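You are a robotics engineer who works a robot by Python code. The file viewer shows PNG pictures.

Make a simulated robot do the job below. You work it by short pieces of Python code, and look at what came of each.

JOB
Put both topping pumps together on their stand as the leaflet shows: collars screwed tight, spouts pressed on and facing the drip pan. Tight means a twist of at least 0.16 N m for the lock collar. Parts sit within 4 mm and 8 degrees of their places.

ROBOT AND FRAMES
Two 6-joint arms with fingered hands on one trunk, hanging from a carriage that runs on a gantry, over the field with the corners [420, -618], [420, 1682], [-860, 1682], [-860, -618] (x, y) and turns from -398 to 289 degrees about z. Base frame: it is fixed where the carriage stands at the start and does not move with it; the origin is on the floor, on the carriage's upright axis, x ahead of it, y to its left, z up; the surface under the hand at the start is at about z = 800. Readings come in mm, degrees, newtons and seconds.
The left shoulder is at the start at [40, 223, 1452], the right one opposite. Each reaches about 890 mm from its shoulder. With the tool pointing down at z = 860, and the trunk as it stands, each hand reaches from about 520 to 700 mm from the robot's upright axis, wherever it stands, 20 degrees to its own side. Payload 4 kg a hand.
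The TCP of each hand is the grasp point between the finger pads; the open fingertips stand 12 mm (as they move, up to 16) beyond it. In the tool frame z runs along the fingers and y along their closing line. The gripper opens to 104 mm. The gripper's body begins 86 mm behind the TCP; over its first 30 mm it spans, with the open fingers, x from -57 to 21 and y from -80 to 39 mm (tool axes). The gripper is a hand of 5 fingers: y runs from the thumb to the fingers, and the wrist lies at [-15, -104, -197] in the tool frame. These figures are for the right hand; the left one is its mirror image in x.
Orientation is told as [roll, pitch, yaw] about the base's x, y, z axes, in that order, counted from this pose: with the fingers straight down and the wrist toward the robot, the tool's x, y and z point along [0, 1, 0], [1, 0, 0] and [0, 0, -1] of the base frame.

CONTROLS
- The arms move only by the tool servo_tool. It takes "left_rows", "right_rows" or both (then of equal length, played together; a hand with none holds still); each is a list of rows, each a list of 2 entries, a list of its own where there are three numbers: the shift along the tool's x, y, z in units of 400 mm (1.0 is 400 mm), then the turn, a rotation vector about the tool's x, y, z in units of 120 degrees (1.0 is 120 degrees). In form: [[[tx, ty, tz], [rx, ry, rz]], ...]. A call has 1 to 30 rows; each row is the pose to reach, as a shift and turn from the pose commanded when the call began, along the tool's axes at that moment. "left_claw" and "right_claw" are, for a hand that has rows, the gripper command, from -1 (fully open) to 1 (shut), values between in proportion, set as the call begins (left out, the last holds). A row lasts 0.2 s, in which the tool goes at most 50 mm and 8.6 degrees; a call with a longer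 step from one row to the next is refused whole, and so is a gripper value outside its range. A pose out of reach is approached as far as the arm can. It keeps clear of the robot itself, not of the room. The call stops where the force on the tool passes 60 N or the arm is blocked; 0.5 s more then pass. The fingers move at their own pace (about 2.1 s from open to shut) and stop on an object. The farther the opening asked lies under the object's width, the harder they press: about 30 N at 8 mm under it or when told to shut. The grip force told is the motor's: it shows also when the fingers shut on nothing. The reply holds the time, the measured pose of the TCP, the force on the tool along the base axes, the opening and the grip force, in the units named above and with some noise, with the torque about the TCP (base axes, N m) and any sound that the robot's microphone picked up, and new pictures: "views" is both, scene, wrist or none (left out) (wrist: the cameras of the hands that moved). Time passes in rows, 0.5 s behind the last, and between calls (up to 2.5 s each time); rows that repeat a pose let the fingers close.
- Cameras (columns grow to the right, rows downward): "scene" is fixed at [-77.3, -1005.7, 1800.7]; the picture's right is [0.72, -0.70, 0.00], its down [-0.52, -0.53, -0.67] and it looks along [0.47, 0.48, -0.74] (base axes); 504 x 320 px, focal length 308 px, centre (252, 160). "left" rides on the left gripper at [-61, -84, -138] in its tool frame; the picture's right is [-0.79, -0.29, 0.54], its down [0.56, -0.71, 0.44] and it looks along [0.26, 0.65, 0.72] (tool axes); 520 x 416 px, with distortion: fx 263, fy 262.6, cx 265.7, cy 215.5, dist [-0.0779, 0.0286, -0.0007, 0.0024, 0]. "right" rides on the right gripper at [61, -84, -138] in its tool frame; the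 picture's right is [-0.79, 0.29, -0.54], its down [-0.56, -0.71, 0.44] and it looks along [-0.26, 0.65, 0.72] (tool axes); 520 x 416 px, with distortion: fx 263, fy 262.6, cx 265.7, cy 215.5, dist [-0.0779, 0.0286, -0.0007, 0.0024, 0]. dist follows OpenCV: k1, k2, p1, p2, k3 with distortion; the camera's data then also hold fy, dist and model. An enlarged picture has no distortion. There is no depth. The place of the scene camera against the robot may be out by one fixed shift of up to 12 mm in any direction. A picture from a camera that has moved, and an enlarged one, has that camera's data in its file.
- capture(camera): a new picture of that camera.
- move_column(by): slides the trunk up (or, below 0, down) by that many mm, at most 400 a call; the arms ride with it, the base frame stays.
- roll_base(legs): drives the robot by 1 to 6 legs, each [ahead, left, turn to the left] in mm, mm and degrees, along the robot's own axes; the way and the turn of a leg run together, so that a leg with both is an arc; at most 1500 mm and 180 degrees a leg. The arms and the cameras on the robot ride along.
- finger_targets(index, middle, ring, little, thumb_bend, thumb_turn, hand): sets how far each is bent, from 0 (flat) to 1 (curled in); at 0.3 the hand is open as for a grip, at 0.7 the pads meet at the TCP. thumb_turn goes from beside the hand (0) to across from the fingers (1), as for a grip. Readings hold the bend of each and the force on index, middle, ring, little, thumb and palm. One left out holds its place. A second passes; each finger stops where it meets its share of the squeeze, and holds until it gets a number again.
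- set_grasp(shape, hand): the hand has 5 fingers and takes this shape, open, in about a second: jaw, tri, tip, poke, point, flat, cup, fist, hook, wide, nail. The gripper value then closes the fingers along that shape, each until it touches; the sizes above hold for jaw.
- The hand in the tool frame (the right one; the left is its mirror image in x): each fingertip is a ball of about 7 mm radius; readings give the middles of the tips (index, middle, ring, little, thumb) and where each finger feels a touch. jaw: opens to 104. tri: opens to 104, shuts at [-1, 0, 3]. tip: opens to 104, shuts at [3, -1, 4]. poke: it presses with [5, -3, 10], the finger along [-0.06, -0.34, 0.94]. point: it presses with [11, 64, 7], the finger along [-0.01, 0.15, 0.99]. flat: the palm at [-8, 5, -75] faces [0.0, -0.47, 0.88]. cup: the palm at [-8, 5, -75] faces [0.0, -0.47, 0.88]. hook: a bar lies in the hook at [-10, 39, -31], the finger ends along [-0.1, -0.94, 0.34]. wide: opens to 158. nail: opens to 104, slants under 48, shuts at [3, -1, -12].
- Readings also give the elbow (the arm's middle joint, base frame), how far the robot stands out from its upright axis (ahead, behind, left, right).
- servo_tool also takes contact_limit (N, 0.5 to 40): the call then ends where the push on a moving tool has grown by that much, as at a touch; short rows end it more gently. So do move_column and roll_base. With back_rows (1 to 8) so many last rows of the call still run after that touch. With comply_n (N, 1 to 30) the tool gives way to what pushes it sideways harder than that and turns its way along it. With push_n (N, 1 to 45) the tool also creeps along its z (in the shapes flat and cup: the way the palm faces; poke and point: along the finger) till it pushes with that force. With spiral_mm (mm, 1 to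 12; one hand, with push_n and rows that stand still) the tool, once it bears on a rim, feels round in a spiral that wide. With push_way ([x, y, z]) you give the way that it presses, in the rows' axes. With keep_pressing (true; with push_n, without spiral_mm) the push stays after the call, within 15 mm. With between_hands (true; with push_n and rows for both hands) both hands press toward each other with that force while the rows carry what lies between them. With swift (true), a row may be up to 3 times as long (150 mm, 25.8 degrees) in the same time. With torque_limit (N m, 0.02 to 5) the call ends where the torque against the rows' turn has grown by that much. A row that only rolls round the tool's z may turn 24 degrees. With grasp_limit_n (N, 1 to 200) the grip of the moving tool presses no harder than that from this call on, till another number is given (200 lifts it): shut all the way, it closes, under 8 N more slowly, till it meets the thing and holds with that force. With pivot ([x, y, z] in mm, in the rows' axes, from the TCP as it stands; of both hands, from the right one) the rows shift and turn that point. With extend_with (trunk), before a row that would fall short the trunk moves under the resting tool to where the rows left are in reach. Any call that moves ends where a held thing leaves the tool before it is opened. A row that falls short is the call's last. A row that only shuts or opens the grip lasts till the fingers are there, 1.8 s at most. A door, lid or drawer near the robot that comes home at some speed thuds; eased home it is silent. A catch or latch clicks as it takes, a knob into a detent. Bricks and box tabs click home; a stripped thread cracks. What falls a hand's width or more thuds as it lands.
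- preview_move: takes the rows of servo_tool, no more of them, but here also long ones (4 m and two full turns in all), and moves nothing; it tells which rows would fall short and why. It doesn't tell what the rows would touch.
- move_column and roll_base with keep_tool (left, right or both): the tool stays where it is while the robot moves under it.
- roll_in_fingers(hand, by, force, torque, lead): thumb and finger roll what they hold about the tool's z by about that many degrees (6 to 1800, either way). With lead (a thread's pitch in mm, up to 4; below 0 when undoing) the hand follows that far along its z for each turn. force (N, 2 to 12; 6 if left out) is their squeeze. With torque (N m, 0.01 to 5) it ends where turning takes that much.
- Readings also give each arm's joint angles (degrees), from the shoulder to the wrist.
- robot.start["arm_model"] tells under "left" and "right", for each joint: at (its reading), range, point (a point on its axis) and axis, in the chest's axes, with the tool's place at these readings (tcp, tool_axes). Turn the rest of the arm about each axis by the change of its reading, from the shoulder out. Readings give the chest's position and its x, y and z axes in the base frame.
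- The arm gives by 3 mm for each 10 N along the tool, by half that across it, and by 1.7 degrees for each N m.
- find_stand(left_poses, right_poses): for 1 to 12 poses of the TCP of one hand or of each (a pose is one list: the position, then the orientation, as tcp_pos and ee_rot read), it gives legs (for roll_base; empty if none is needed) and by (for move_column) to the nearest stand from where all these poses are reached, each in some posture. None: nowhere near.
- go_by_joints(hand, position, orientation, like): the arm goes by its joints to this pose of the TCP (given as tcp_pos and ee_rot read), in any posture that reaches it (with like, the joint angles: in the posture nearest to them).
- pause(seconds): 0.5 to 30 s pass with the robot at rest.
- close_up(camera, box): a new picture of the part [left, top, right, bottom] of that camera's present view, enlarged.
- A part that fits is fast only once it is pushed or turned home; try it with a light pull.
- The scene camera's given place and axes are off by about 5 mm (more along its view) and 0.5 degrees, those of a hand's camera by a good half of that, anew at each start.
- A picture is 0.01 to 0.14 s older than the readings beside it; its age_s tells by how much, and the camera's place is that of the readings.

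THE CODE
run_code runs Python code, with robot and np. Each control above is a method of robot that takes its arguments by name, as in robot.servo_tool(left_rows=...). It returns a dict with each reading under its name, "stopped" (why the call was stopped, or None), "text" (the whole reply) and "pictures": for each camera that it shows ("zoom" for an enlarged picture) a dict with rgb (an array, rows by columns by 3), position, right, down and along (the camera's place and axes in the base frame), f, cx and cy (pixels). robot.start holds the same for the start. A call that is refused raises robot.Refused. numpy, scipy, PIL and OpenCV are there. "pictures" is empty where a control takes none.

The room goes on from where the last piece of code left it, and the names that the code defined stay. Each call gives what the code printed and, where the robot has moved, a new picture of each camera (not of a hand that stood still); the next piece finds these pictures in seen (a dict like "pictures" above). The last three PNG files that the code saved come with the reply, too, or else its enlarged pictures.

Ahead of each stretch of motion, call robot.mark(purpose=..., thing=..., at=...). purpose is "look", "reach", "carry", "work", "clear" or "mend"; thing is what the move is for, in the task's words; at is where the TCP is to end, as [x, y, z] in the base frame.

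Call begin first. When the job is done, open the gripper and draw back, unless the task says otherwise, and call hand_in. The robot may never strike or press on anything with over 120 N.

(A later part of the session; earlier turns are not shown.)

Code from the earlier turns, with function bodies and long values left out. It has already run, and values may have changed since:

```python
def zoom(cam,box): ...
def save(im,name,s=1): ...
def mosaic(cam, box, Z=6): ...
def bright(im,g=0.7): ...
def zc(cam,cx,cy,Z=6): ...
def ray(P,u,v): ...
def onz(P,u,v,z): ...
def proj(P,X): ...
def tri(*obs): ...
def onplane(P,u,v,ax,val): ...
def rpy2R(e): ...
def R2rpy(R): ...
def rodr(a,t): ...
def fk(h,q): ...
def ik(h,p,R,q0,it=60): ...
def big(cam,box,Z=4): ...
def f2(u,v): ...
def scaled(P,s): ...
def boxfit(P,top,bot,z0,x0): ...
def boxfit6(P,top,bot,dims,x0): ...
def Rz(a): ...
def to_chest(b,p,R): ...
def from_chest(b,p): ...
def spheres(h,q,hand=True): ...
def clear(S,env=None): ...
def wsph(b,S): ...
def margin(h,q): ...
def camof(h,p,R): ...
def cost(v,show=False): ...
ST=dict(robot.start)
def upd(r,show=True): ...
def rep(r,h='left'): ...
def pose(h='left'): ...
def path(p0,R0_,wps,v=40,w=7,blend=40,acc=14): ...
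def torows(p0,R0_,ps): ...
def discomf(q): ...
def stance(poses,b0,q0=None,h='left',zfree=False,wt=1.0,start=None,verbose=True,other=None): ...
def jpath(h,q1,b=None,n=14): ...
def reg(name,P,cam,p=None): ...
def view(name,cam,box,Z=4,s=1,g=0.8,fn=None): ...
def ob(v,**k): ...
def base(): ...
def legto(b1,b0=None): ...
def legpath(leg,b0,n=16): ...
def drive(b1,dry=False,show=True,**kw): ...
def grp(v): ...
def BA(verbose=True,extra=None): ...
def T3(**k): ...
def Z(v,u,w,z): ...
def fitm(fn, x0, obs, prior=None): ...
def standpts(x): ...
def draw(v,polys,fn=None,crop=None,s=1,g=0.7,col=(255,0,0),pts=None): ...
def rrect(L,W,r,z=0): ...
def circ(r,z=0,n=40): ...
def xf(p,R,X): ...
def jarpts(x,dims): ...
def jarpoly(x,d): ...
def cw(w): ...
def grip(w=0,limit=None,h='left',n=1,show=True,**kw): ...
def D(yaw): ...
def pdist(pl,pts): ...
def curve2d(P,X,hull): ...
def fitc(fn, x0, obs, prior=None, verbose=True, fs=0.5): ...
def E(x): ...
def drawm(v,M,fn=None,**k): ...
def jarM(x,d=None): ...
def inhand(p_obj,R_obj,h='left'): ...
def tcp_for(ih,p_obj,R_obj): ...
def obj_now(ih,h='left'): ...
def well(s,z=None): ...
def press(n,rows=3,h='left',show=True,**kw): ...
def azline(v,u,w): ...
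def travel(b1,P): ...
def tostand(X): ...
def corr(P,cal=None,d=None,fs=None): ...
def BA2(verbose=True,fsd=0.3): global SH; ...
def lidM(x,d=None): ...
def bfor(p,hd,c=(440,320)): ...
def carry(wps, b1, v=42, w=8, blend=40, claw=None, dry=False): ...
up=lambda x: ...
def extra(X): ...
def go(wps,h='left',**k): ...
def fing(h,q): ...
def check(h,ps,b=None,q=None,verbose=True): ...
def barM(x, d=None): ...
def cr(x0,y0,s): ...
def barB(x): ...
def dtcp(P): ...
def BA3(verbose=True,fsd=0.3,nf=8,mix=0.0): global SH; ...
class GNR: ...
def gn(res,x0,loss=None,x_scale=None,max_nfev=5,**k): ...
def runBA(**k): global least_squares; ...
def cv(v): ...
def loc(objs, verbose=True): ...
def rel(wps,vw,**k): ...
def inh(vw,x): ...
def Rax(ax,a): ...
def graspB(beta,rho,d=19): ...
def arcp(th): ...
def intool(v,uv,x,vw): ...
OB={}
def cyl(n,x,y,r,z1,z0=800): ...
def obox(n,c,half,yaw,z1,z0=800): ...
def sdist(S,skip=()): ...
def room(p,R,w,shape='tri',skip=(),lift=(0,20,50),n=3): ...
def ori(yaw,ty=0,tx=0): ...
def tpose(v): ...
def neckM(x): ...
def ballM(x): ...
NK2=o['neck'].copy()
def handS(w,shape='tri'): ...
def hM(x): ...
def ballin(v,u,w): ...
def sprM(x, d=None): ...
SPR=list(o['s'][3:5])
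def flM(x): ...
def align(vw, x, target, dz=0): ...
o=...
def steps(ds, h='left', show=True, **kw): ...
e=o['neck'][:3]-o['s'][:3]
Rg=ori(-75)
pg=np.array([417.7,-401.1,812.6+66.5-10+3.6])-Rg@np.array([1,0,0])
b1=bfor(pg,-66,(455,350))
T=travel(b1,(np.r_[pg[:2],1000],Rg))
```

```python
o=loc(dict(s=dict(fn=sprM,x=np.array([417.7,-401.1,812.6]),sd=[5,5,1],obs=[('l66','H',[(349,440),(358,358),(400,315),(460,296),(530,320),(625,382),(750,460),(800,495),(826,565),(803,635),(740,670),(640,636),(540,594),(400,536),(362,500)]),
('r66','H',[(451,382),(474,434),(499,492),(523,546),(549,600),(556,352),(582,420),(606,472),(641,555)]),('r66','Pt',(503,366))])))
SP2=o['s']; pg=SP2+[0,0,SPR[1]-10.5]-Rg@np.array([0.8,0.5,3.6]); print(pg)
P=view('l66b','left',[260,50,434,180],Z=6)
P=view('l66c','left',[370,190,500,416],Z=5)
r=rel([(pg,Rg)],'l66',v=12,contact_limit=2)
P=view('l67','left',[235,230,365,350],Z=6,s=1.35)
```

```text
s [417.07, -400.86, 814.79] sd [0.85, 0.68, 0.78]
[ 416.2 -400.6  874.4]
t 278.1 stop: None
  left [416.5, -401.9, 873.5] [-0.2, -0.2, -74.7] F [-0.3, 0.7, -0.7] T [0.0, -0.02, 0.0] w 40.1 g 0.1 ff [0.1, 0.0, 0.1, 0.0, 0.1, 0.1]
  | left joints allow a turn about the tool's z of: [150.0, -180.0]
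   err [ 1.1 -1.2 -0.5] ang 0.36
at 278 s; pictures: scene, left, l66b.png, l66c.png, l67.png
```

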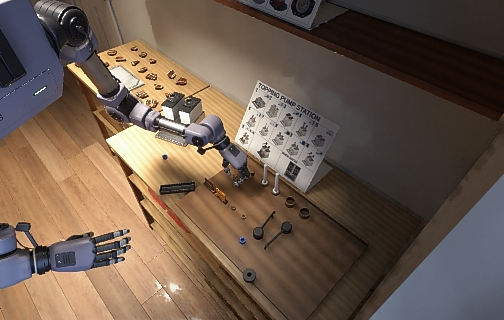

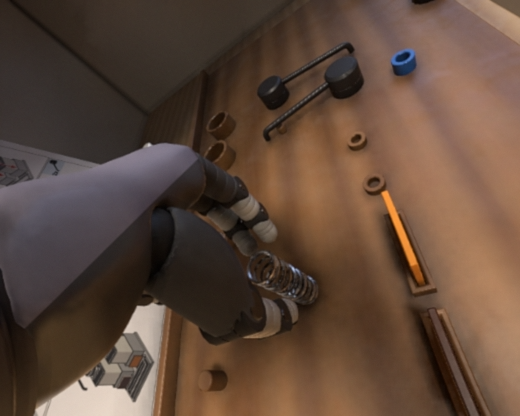

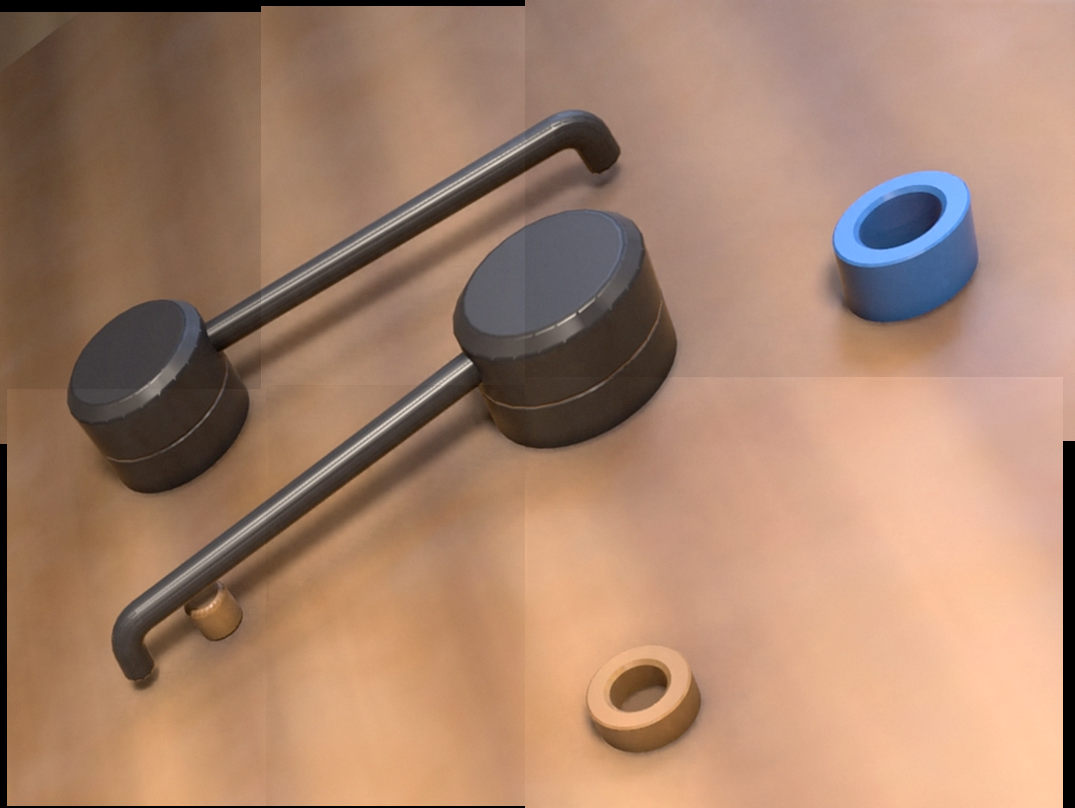

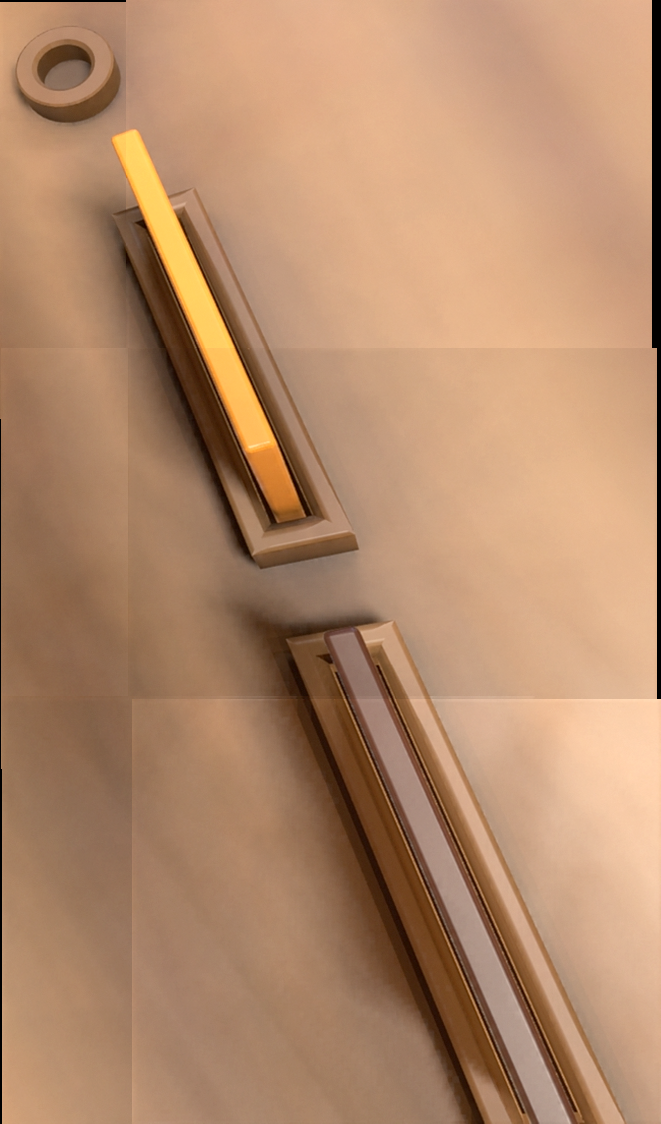

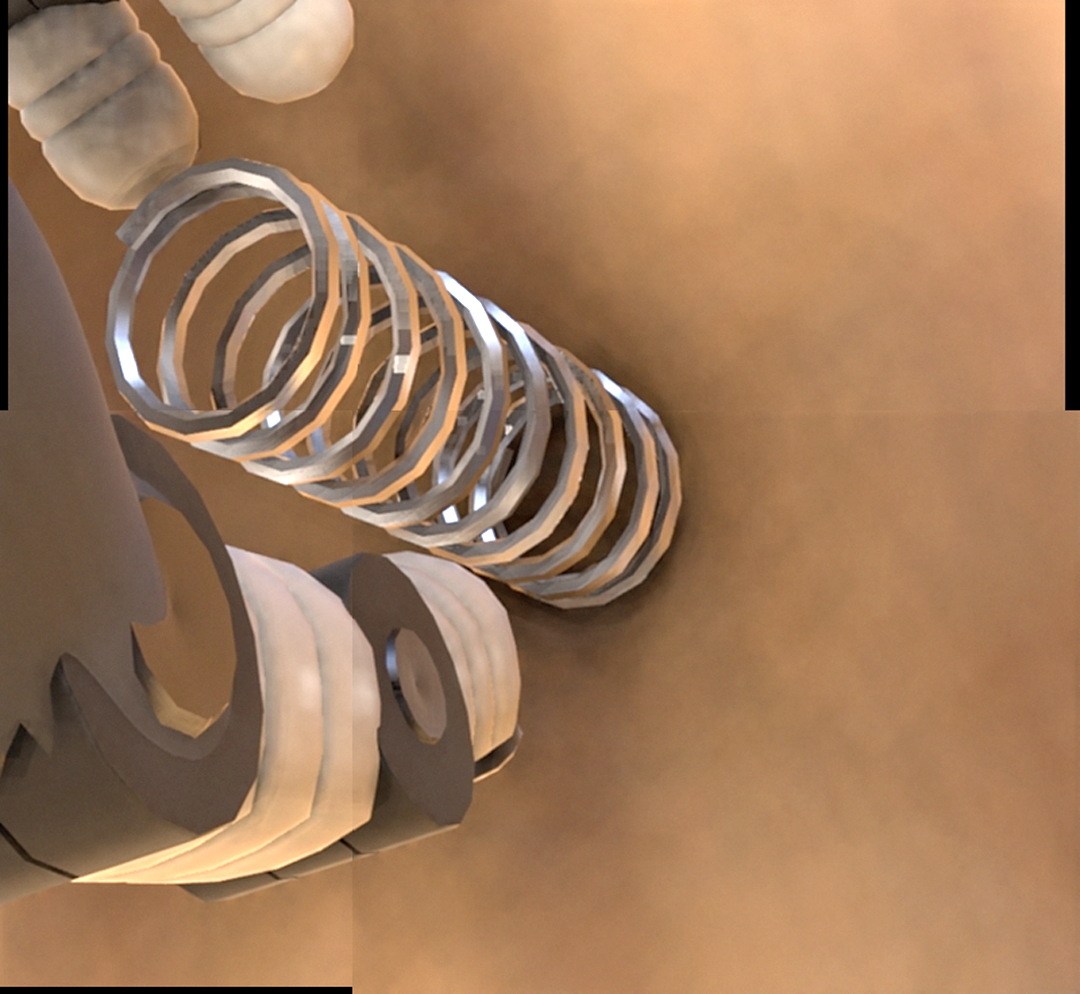

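```python
r=grip(0,limit=8,n=7); print(r['left_fingertips'])
assert 10<r['left_gripper_width']<20 and r['left_gripper_force']>3
del OB['spring2']
Rd=ori(-75); hov=(np.r_[NK2[:2],959+16+60]-Rd@np.array([0,1,0]),Rd)
robot.mark(purpose='carry',thing='second spring',at=[523,23,977])
b1=bfor(hov[0],-66,(455,350)); T=travel(b1,hov); print(b1,T[0]); check('left',[hov,(hov[0]-[0,0,65],Rd)],b1)
p,R=pose()
r=go([(p+[0,0,40],R),T],v=32,acc=9,blend=20,show=False)
assert r['left_gripper_force']>3 and not r['stopped']
drive(b1); print(ST['left_fingertips'])
P=view('l68','left',[235,230,365,350],Z=6,s=1.35)
P=view('r68','right',[105,145,165,225],Z=6,s=2)
```

```text
t 280.9 stop: None
  left [416.4, -401.9, 873.5] [-0.2, -0.2, -74.7] F [1.4, 0.1, -0.7] T [-0.04, 0.02, 0.01] w 13.3 g 7.7 ff [4.2, 4.2, 0.0, 0.0, 7.8, 0.1]
  | left_touch: [[-4.8, 7.5, 4.1], [7.8, 8.2, 4.5], -, -, [2.1, -11.7, 3.5]]
  | left joints allow a turn about the tool's z of: [150.0, -180.0]
[[-7.3, 12.9, 3.9], [9.9, 12.9, 3.7], [27.3, -5.1, -64.9], [43.3, -7.9, -71.1], [-0.2, -17.8, 3.5]]
[  18.4  296.6  -66.  1453. ] [ 418.8 -403.2 1035. ]
check left n 2 ikerr 0.1 margin 26 dq 26 j2min 21 clear (54.0, 'neck2', 18) q [ -5.4  20.7   0.  109.2  22.6 -65.5  -2.3]
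   err [-0.5  1.4 -0.5] ang 0.49
leg [-347.9  270.5   -0.2] {'left': (64.0, 'neck2', 19), 'right': (256.0, 'table', 25)} ymin -131 tcp max x 523 end [ 522.6   24.9 1034.5]
t 285.9 stop: None
  left [520.5, 22.3, 1034.2] [0.2, 0.4, -75.2] F [1.2, 0.9, 0.3] T [0.0, 0.0, -0.02] w 13.3 g 7.8 ff [4.1, 4.2, 0.0, 0.1, 7.7, 0.0]
  | left_touch: [[-5.9, 8.3, 4.5], [7.4, 8.4, 3.8], -, -, [2.5, -11.7, 3.0]]
[[-7.3, 12.9, 3.9], [9.9, 12.9, 3.7], [26.8, -4.1, -65.9], [42.6, -6.8, -69.3], [-0.2, -17.8, 3.5]]
at 286 s; pictures: scene, right, left, l68.png, r68.png
```

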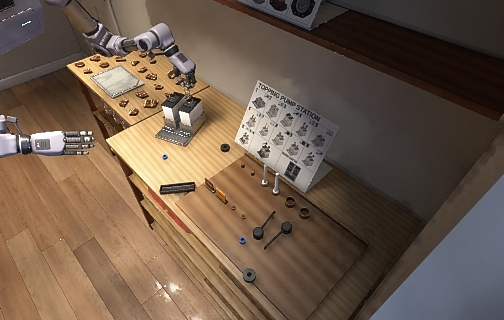

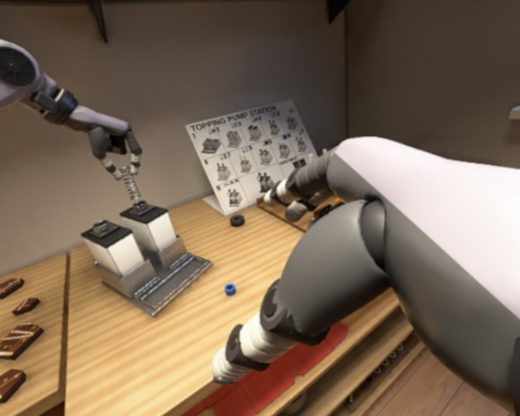

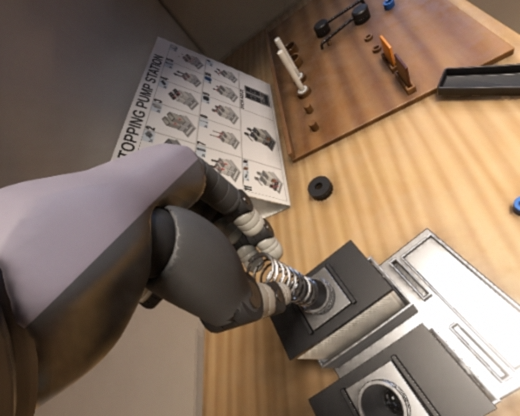

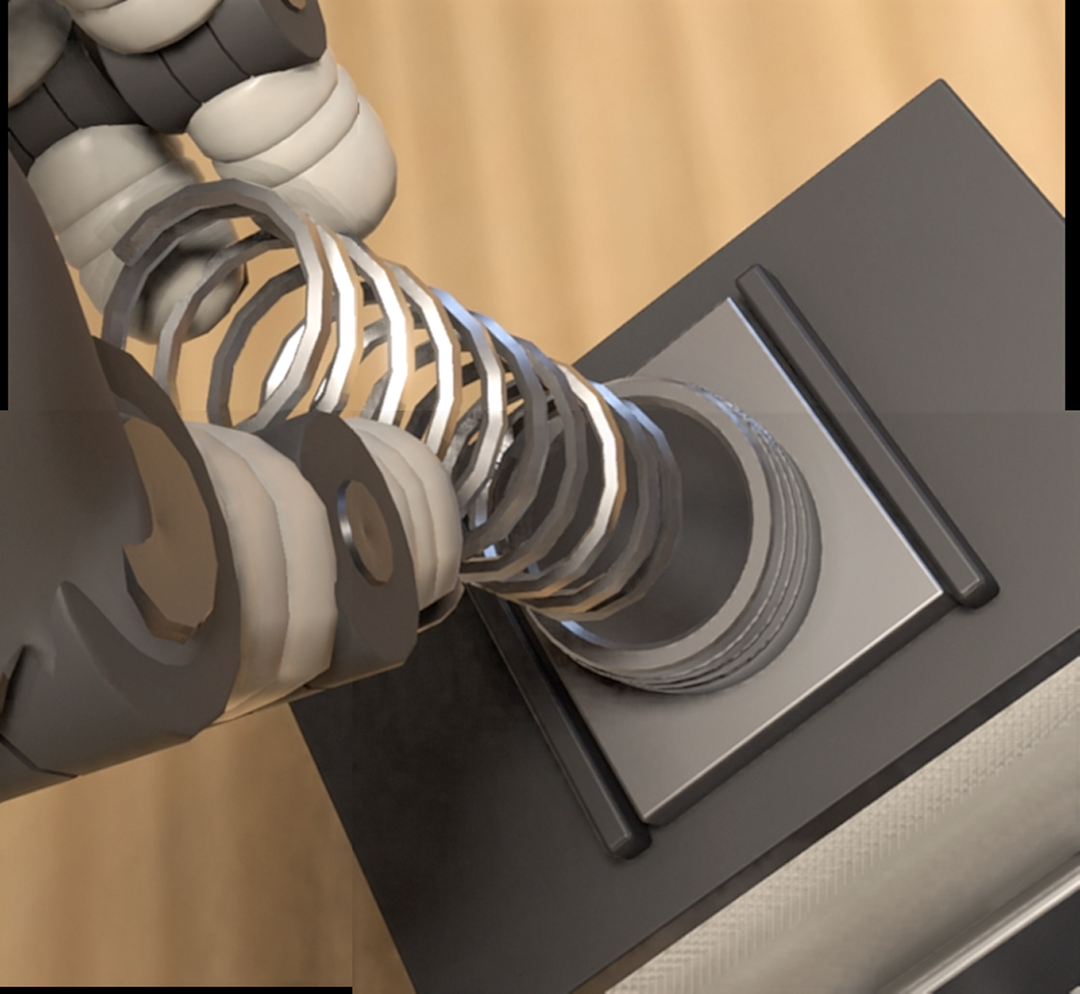

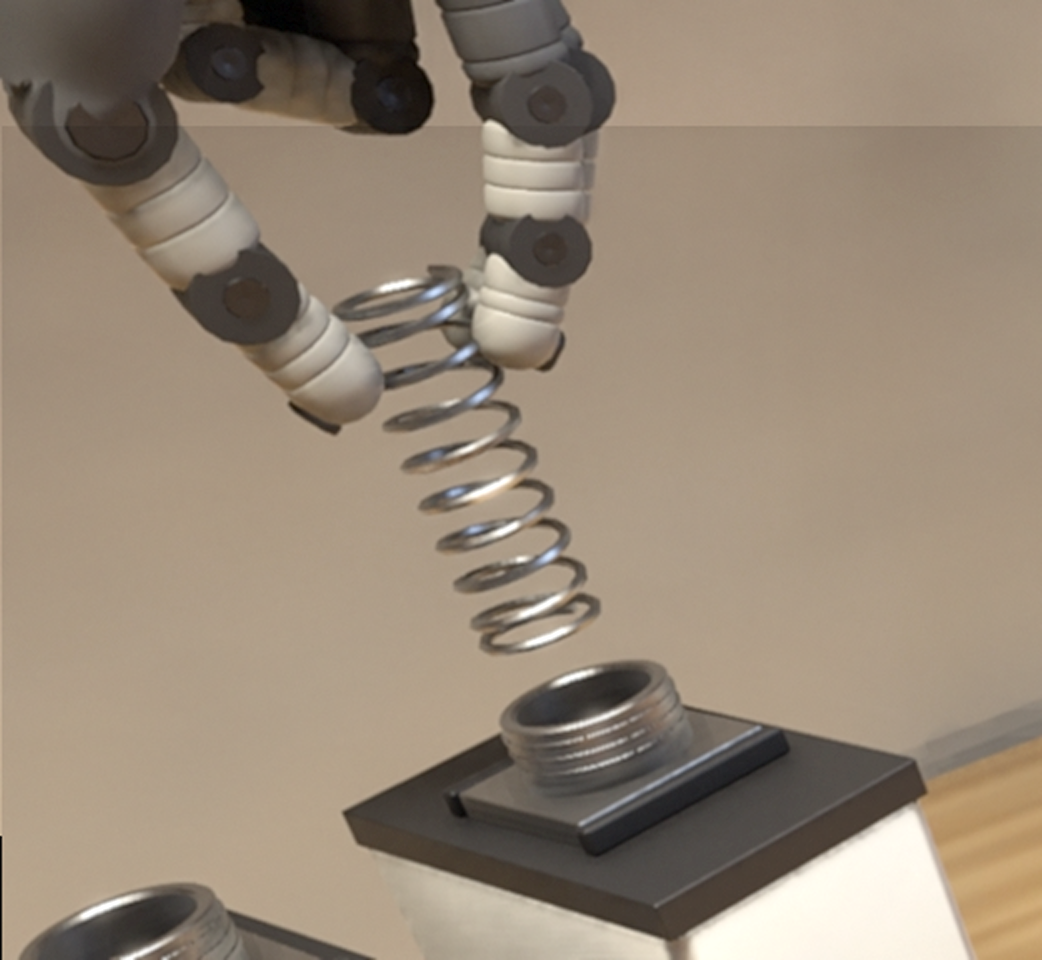

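```python
p,R=pose()
o=loc(dict(neck=dict(fn=flM,x=np.r_[NK2,22.8],sd=[2,2,0.5,1],obs=[('l68','lip',[(753,512),(740,575),(700,626),(640,650),(730,440),(690,405)]),('l68','Pfr',(727,297)),('l68','Pfl',(941,592)),('l68','Pbl',(643,819)),('r68','Pc',(584,696)),('r68','Hn',[(499,726),(512,765),(676,684),(691,730)])]),
 s=dict(fn=sprM,x=np.r_[p-[0,0,60],0,0],obs=[('l68','H',[(101,335),(112,250),(165,198),(230,179),(345,232),(440,290),(560,362),(635,402),(665,438),(683,510),(660,580),(590,619),(500,595)]),
 ('r68','H',[(382,428),(400,467),(418,507),(435,547),(453,587),(470,625),(481,648),(521,414),(538,453),(555,493),(571,531),(587,569),(601,605)]),('r68','Pb',(541,628)),('r68','Pt',(398,297))])))
print(o['s'][:3]-o['neck'][:3])
P=view('l68b','left',[350,365,420,416],Z=6,s=2,g=0.6)
NK2=o['neck'][:3].copy()
pa,Ra=align('l68',o['s'],NK2,3.0); print(pa,R2rpy(Ra))
r=rel([(pa+[0,0,5],Ra),(pa,Ra)],'l68',v=5,w=3,contact_limit=2,blend=4)
P=view('l69','left',[235,230,365,350],Z=6,s=1.35)
P=view('r69','right',[105,145,165,225],Z=6,s=2)
```

```text
big res s l68 H [ 1.1 -0.4 -0.2  0.  -0.1  0.1  0.1 -0.3  0.2  0.1 -0.3 -0.1 -0.1]
neck [522.26, 23.16, 960.46, 22.86] sd [0.77, 0.65, 0.62, 0.34]
s [521.49, 25.0, 975.98, 0.23, 0.47] sd [0.77, 0.65, 0.64, 0.24, 0.4]
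[-0.8  1.8 15.5]
[ 520.9   21.1 1021.4] [  0.6   0.  -75.3]
t 287.4 stop: None
  left [520.1, 22.2, 1022.3] [0.4, -0.2, -75.2] F [0.3, 0.2, -0.7] T [0.03, -0.03, 0.0] w 13.6 g 7.9 ff [4.6, 4.5, 0.1, 0.1, 8.4, 0.0]
  | left_touch: [[-5.0, 7.9, 4.1], [7.6, 8.6, 4.3], -, -, [0.9, -12.0, 3.0]]
  | left joints allow a turn about the tool's z of: [90.0, -120.0]
   err [-0.7  1.5  0.6] ang 0.33
at 287 s; pictures: scene, left, l68b.png, l69.png, r69.png
```

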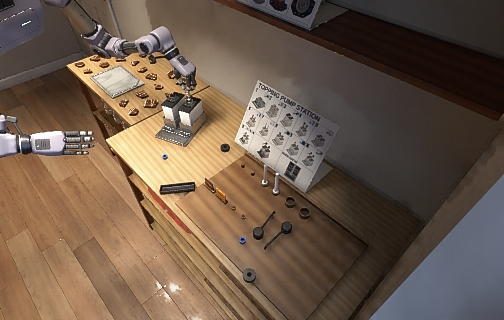

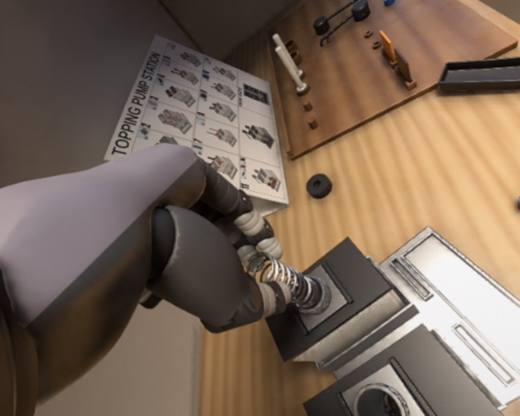

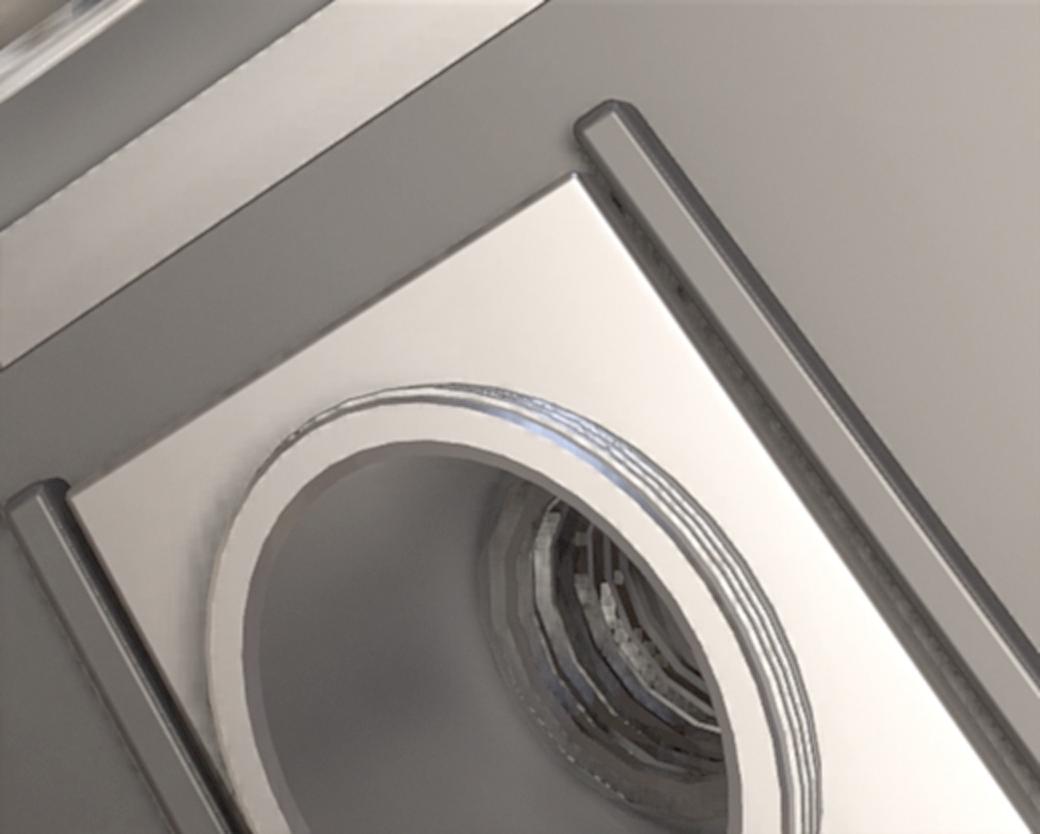

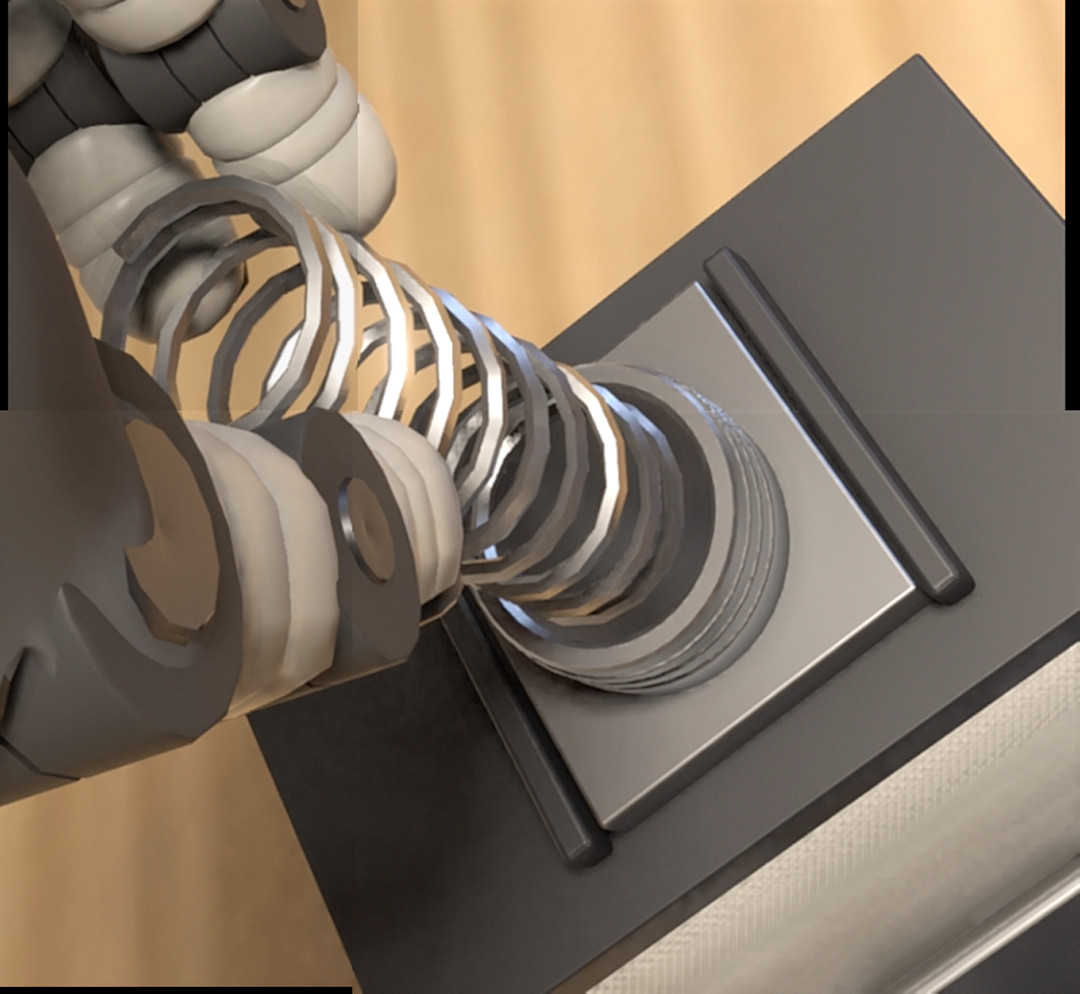

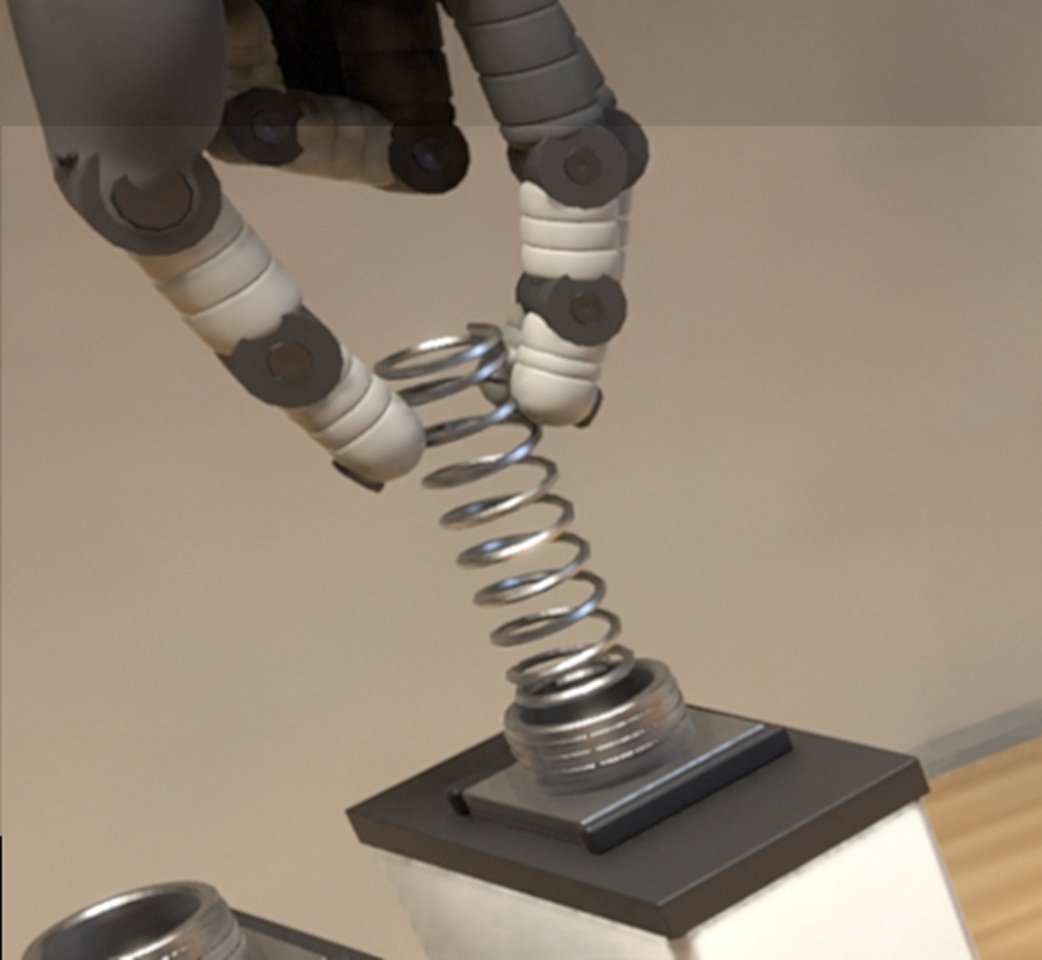

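```python
p,R=pose()
o=loc(dict(neck=dict(fn=flM,x=np.r_[NK2,22.8],sd=[2,2,0.5,1],obs=[('l69','lip',[(716,510),(702,572),(660,624),(595,648),(692,430),(650,395)]),('l69','Pfr',(696,282)),('l69','Pfl',(913,586)),('l69','Pbl',(604,824)),('r69','Hn',[(502,724),(515,763),(679,683),(694,729)])]),
 s=dict(fn=sprM,x=np.r_[p-[0,0,60],0,0],obs=[('l69','H',[(102,335),(113,248),(165,196),(230,177),(345,230),(440,288),(560,361),(635,401),(665,437),(683,510),(660,580),(590,618),(500,594)]),
 ('r69','H',[(421,484),(439,523),(456,562),(473,601),(490,639),(507,678),(558,470),(574,509),(591,548),(607,586),(622,623),(635,660)]),('r69','Pb',(576,683)),('r69','Pt',(438,356))])))
e=o['neck'][:3]-o['s'][:3]; print(e)
assert np.hypot(*e[:2])<3
r=steps([[e[0],e[1],-z] for z in (0,1,3,6,10,15,20,25,30,35,40,44,45.5)],contact_limit=2)
P=view('l70','left',[235,230,365,350],Z=6,s=1.0)
P=view('r70','right',[105,145,165,225],Z=6,s=1.5)
```

```text
big res s l69 H [ 1.3 -0.3 -0.1  0.1 -0.   0.   0.1 -0.4  0.2  0.2 -0.2  0.  -0. ]
   big res s r69 Pb [-0.  -1.4]
neck [522.12, 23.22, 960.56, 22.97] sd [0.73, 0.63, 0.45, 0.34]
s [521.76, 23.32, 964.28, 0.15, 0.32] sd [0.75, 0.63, 0.56, 0.25, 0.39]
[ 0.4 -0.1 -3.7]
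t 290.4 stop: None
  left [520.7, 20.7, 975.9] [0.4, -0.2, -75.2] F [0.9, -0.2, -0.4] T [-0.02, 0.01, -0.04] w 13.6 g 7.9 ff [4.6, 4.4, 0.0, 0.1, 8.4, 0.0]
  | left_touch: [[-4.8, 8.1, 4.0], [8.3, 8.5, 4.8], -, -, [1.3, -11.7, 3.0]]
  | left joints allow a turn about the tool's z of: [100.0, -130.0]
at 290 s; pictures: scene, left, l70.png, r70.png
```

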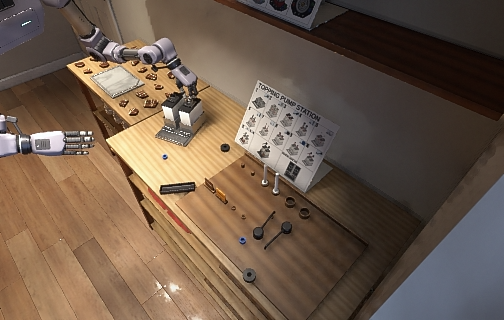

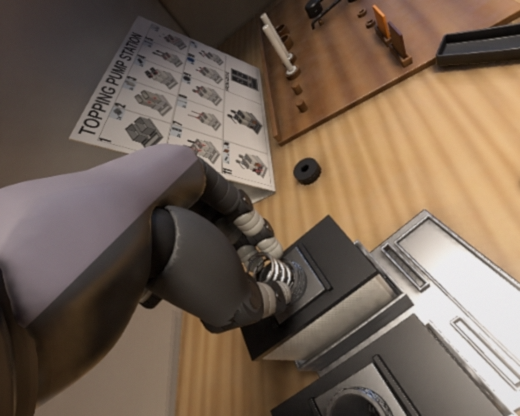

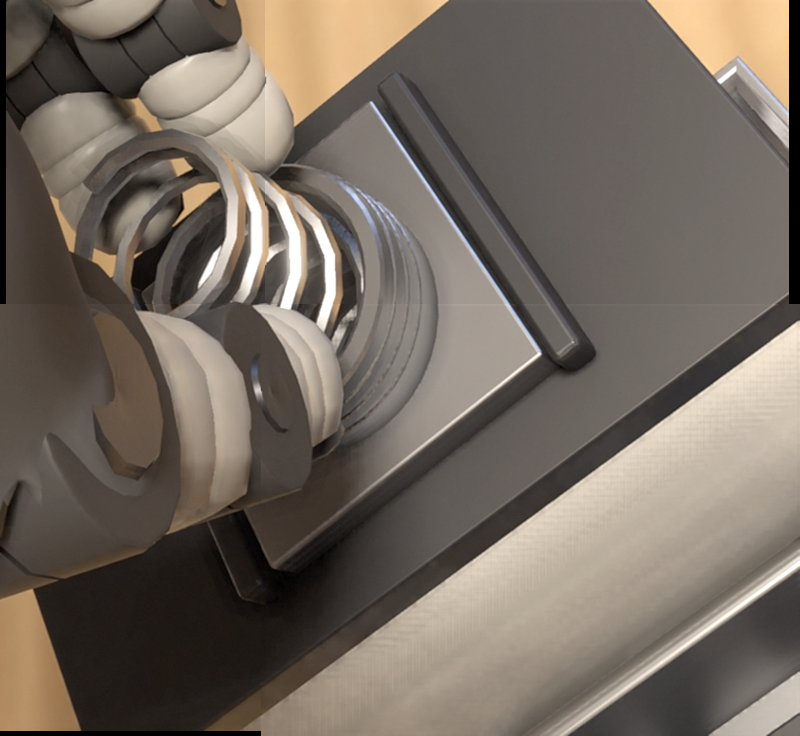

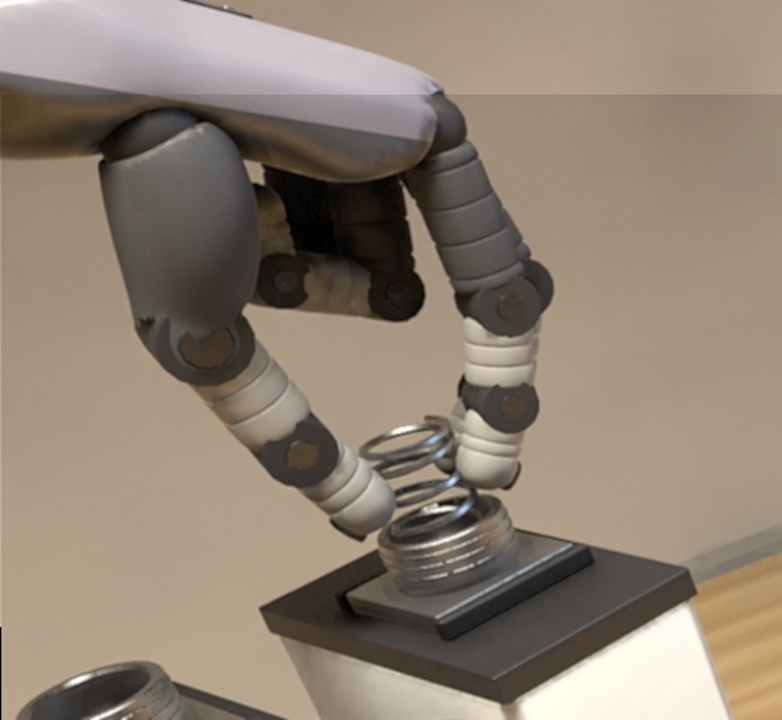

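```python
robot.mark(purpose='clear',thing='second spring',at=[521,21,1000])
r=grip(33,n=3)
P=view('l71','left',[235,230,365,350],Z=6,s=0.8)
Rg=ori(-75); pg=np.array([509.7,-473.1,927.6-14+3.6])-Rg@np.array([1.5,0,0])
print(room(pg,Rg,33,'tri',skip=('rod1',)))
b1=bfor(pg,-66,(455,350)); T=travel(b1,(np.r_[pg[:2],998],Rg)); print(b1,T[0])
robot.mark(purpose='reach',thing='first piston',at=[float(v) for v in pg])
carry([T],b1,v=20)
r=go([(pg+[0,0,36],Rg)],v=20,acc=10)
P=view('l72','left',[235,230,385,370],Z=6,s=1.15)
P=view('r72','right',[115,180,185,280],Z=6,s=1.7)
```

```text
t 292.1 stop: None
  left [520.7, 20.7, 975.9] [0.4, -0.2, -75.2] F [1.1, -0.1, 0.4] T [0.0, 0.01, -0.01] w 33.3 g 0.1 ff [0.0, 0.0, 0.0, 0.0, 0.0, 0.1]
  | left joints allow a turn about the tool's z of: [100.0, -130.0]
[(13.1, 'rod2'), (82.0, 'h1'), (84.0, 'peg2')]
[   3.4 -200.2  -66.  1453. ] [522.  21. 998.]
   err [-0.4 -1.2  0.5] ang 0.22
leg [ 449.6 -215.4    0.4] {'left': (29.0, 'neck2', 22), 'right': (257.0, 'table', 25)} ymin -200 tcp max x 522 end [ 507.9 -474.8  998.5]
t 296.2 stop: None
  left [511.0, -476.4, 999.0] [0.2, 0.4, -74.8] F [-0.3, -0.7, -0.1] T [0.01, 0.01, 0.01] w 33.3 g 0.0 ff [0.0, 0.0, 0.1, 0.0, 0.0, 0.0]
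t 298.1 stop: None
  left [509.6, -474.4, 952.8] [-0.1, -0.5, -74.8] F [-0.1, -0.2, 0.3] T [0.0, 0.02, 0.01] w 33.3 g 0.1 ff [0.0, 0.0, 0.0, 0.0, 0.0, 0.0]
  | left joints allow a turn about the tool's z of: [100.0, -140.0]
   err [ 1.3 -0.9 -0.4] ang 0.55
at 298 s; pictures: scene, right, left, l71.png, l72.png, r72.png
```

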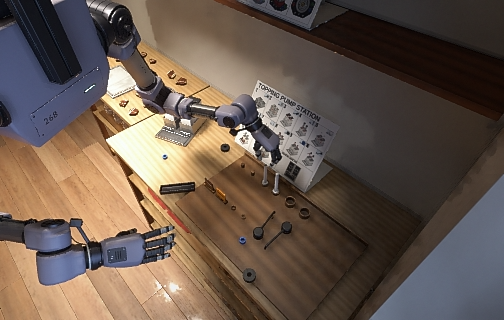

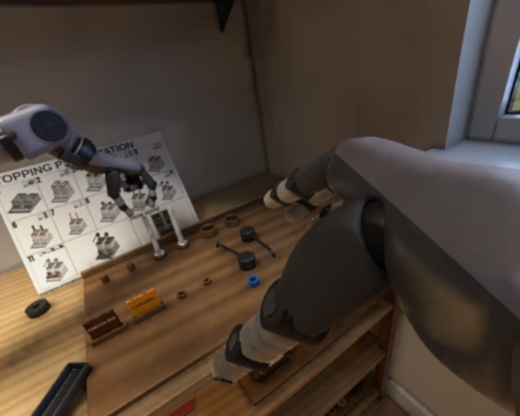

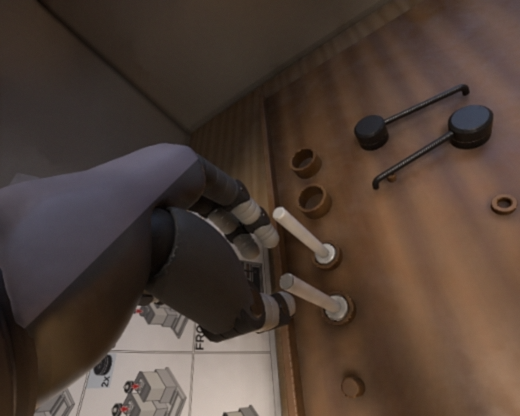

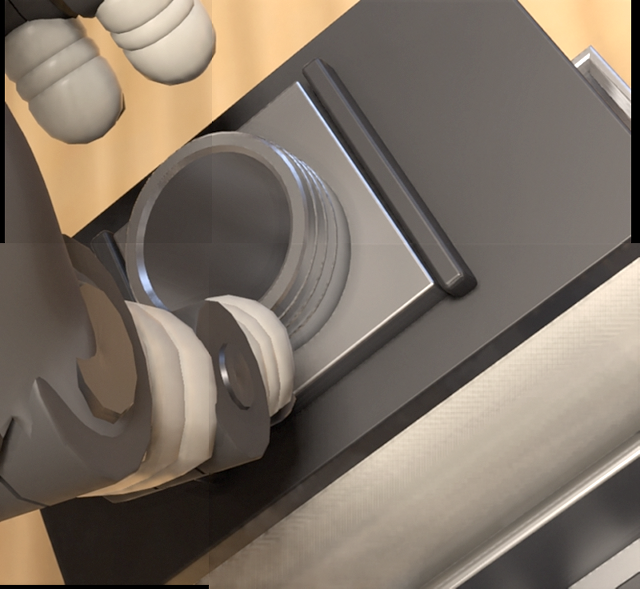

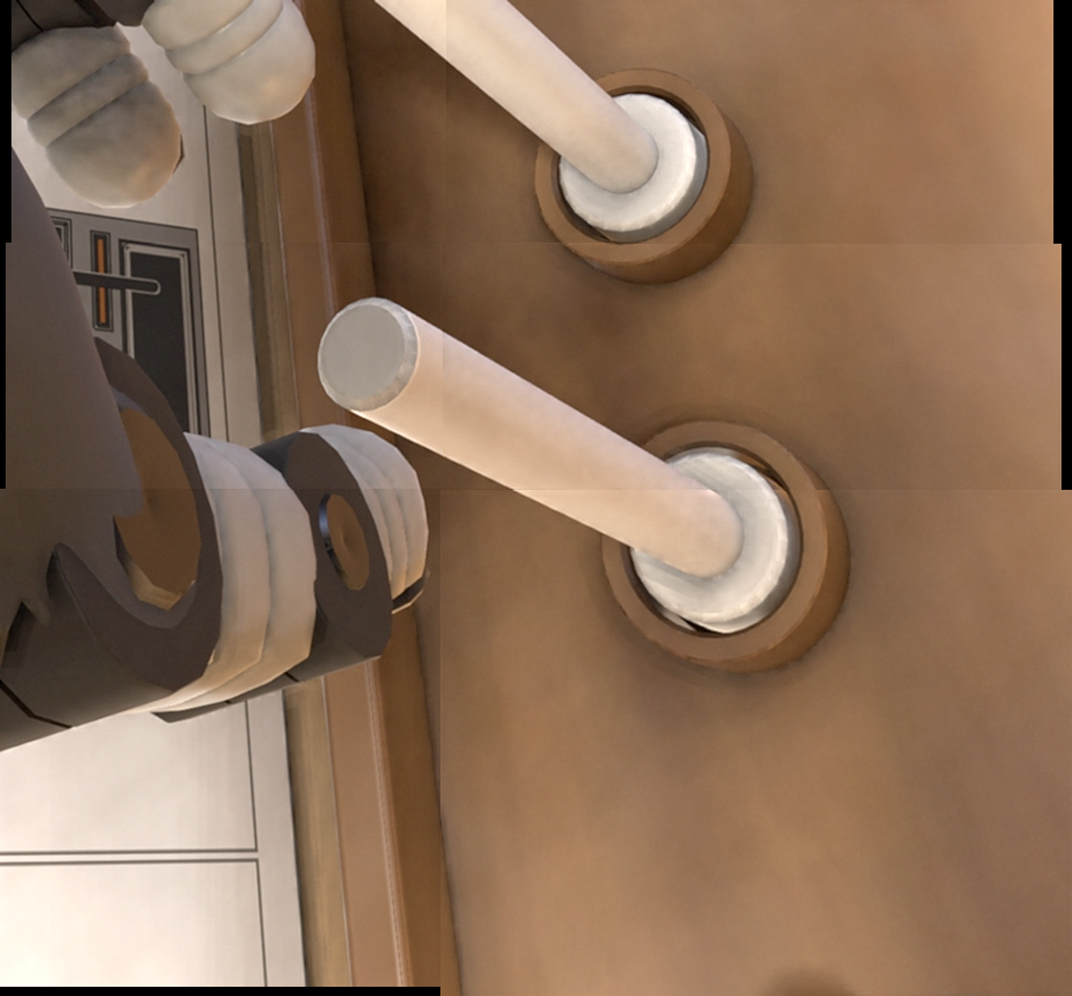

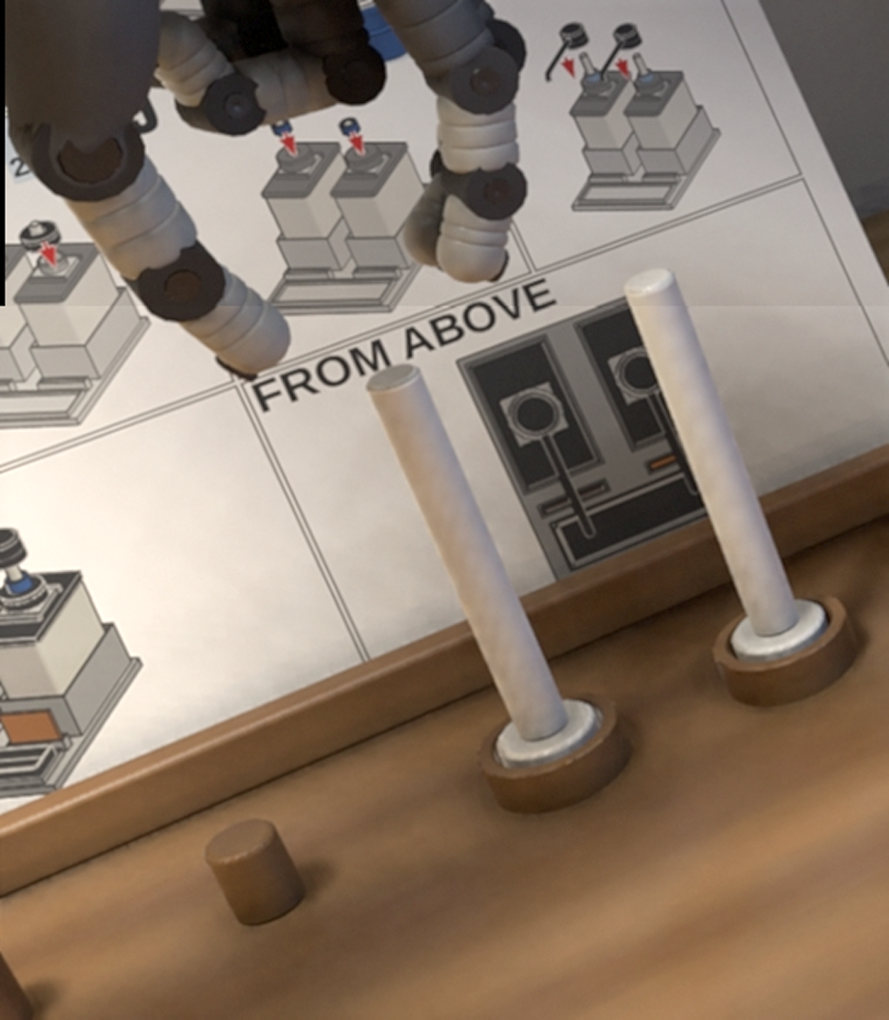

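```python
PD=[6.0,114.5,11.5,13.0]
def pisM(x,d=None):
    # origin: middle of the head's underside
    d=PD if d is None else d; R=E(np.r_[x[3:5],0]) if len(x)>3 else np.eye(3); f=lambda X:xf(x[:3],R,X)
    return dict(Hr=f(np.r_[circ(d[0],d[3]),circ(d[0],d[1]-0.6)]),Hh=f(np.r_[circ(d[2],0.6),circ(d[2],d[3]-0.6)]),ht=f(circ(d[2],d[3]-0.6)),Pt=f([[0,0,d[1]]]),Pb=f([[0,0,0]]))
o=loc(dict(s=dict(fn=lambda x:pisM(x[:3],[x[3],x[4],x[5],x[6]]),x=np.array([509.7,-473.1,813,6,114.5,11.5,13]),sd=[3,3,.3,1,2,1,2],obs=[('l72','Pt',(364,353)),('r72','Pt',(393,377)),
 ('l72','Hr',[(318,360),(335,315),(375,297),(420,320),(550,395),(680,470),(741,530),(700,577),(600,532),(480,472),(345,408)]),
 ('l72','ht',[(720,448),(770,480),(785,540),(760,600),(710,627),(655,600),(631,555)]),
 ('r72','Hr',[(371,398),(440,556),(505,705),(423,380),(492,540),(560,698)]),('r72','ht',[(497,748),(600,716),(575,701)])])))
PD=list(o['s'][3:]); PS=o['s'][:3]
pg=PS+[0,0,PD[1]-15]-Rg@np.array([1.2,-0.5,3.6]); print(pg)
r=rel([(pg,Rg)],'l72',v=12,contact_limit=2)
P=view('l73','left',[235,230,385,370],Z=6,s=1.15)
```

```text
big res s r72 ht [-0.3  1.1  0.1]
s [511.22, -474.31, 812.98, 5.95, 113.69, 12.11, 12.88] sd [0.93, 0.71, 0.3, 0.09, 0.9, 0.16, 1.22]
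[ 510.2 -475.1  915.3]
t 300.1 stop: None
  left [509.4, -473.1, 915.9] [0.1, 0.0, -75.1] F [-1.0, 0.2, 0.2] T [-0.03, -0.01, -0.03] w 33.3 g 0.0 ff [0.0, 0.0, 0.1, 0.0, 0.0, 0.0]
  | left joints allow a turn about the tool's z of: [120.0, -160.0]
   err [-0.3  1.6  0.7] ang 0.18
at 300 s; pictures: scene, left, l73.png
```

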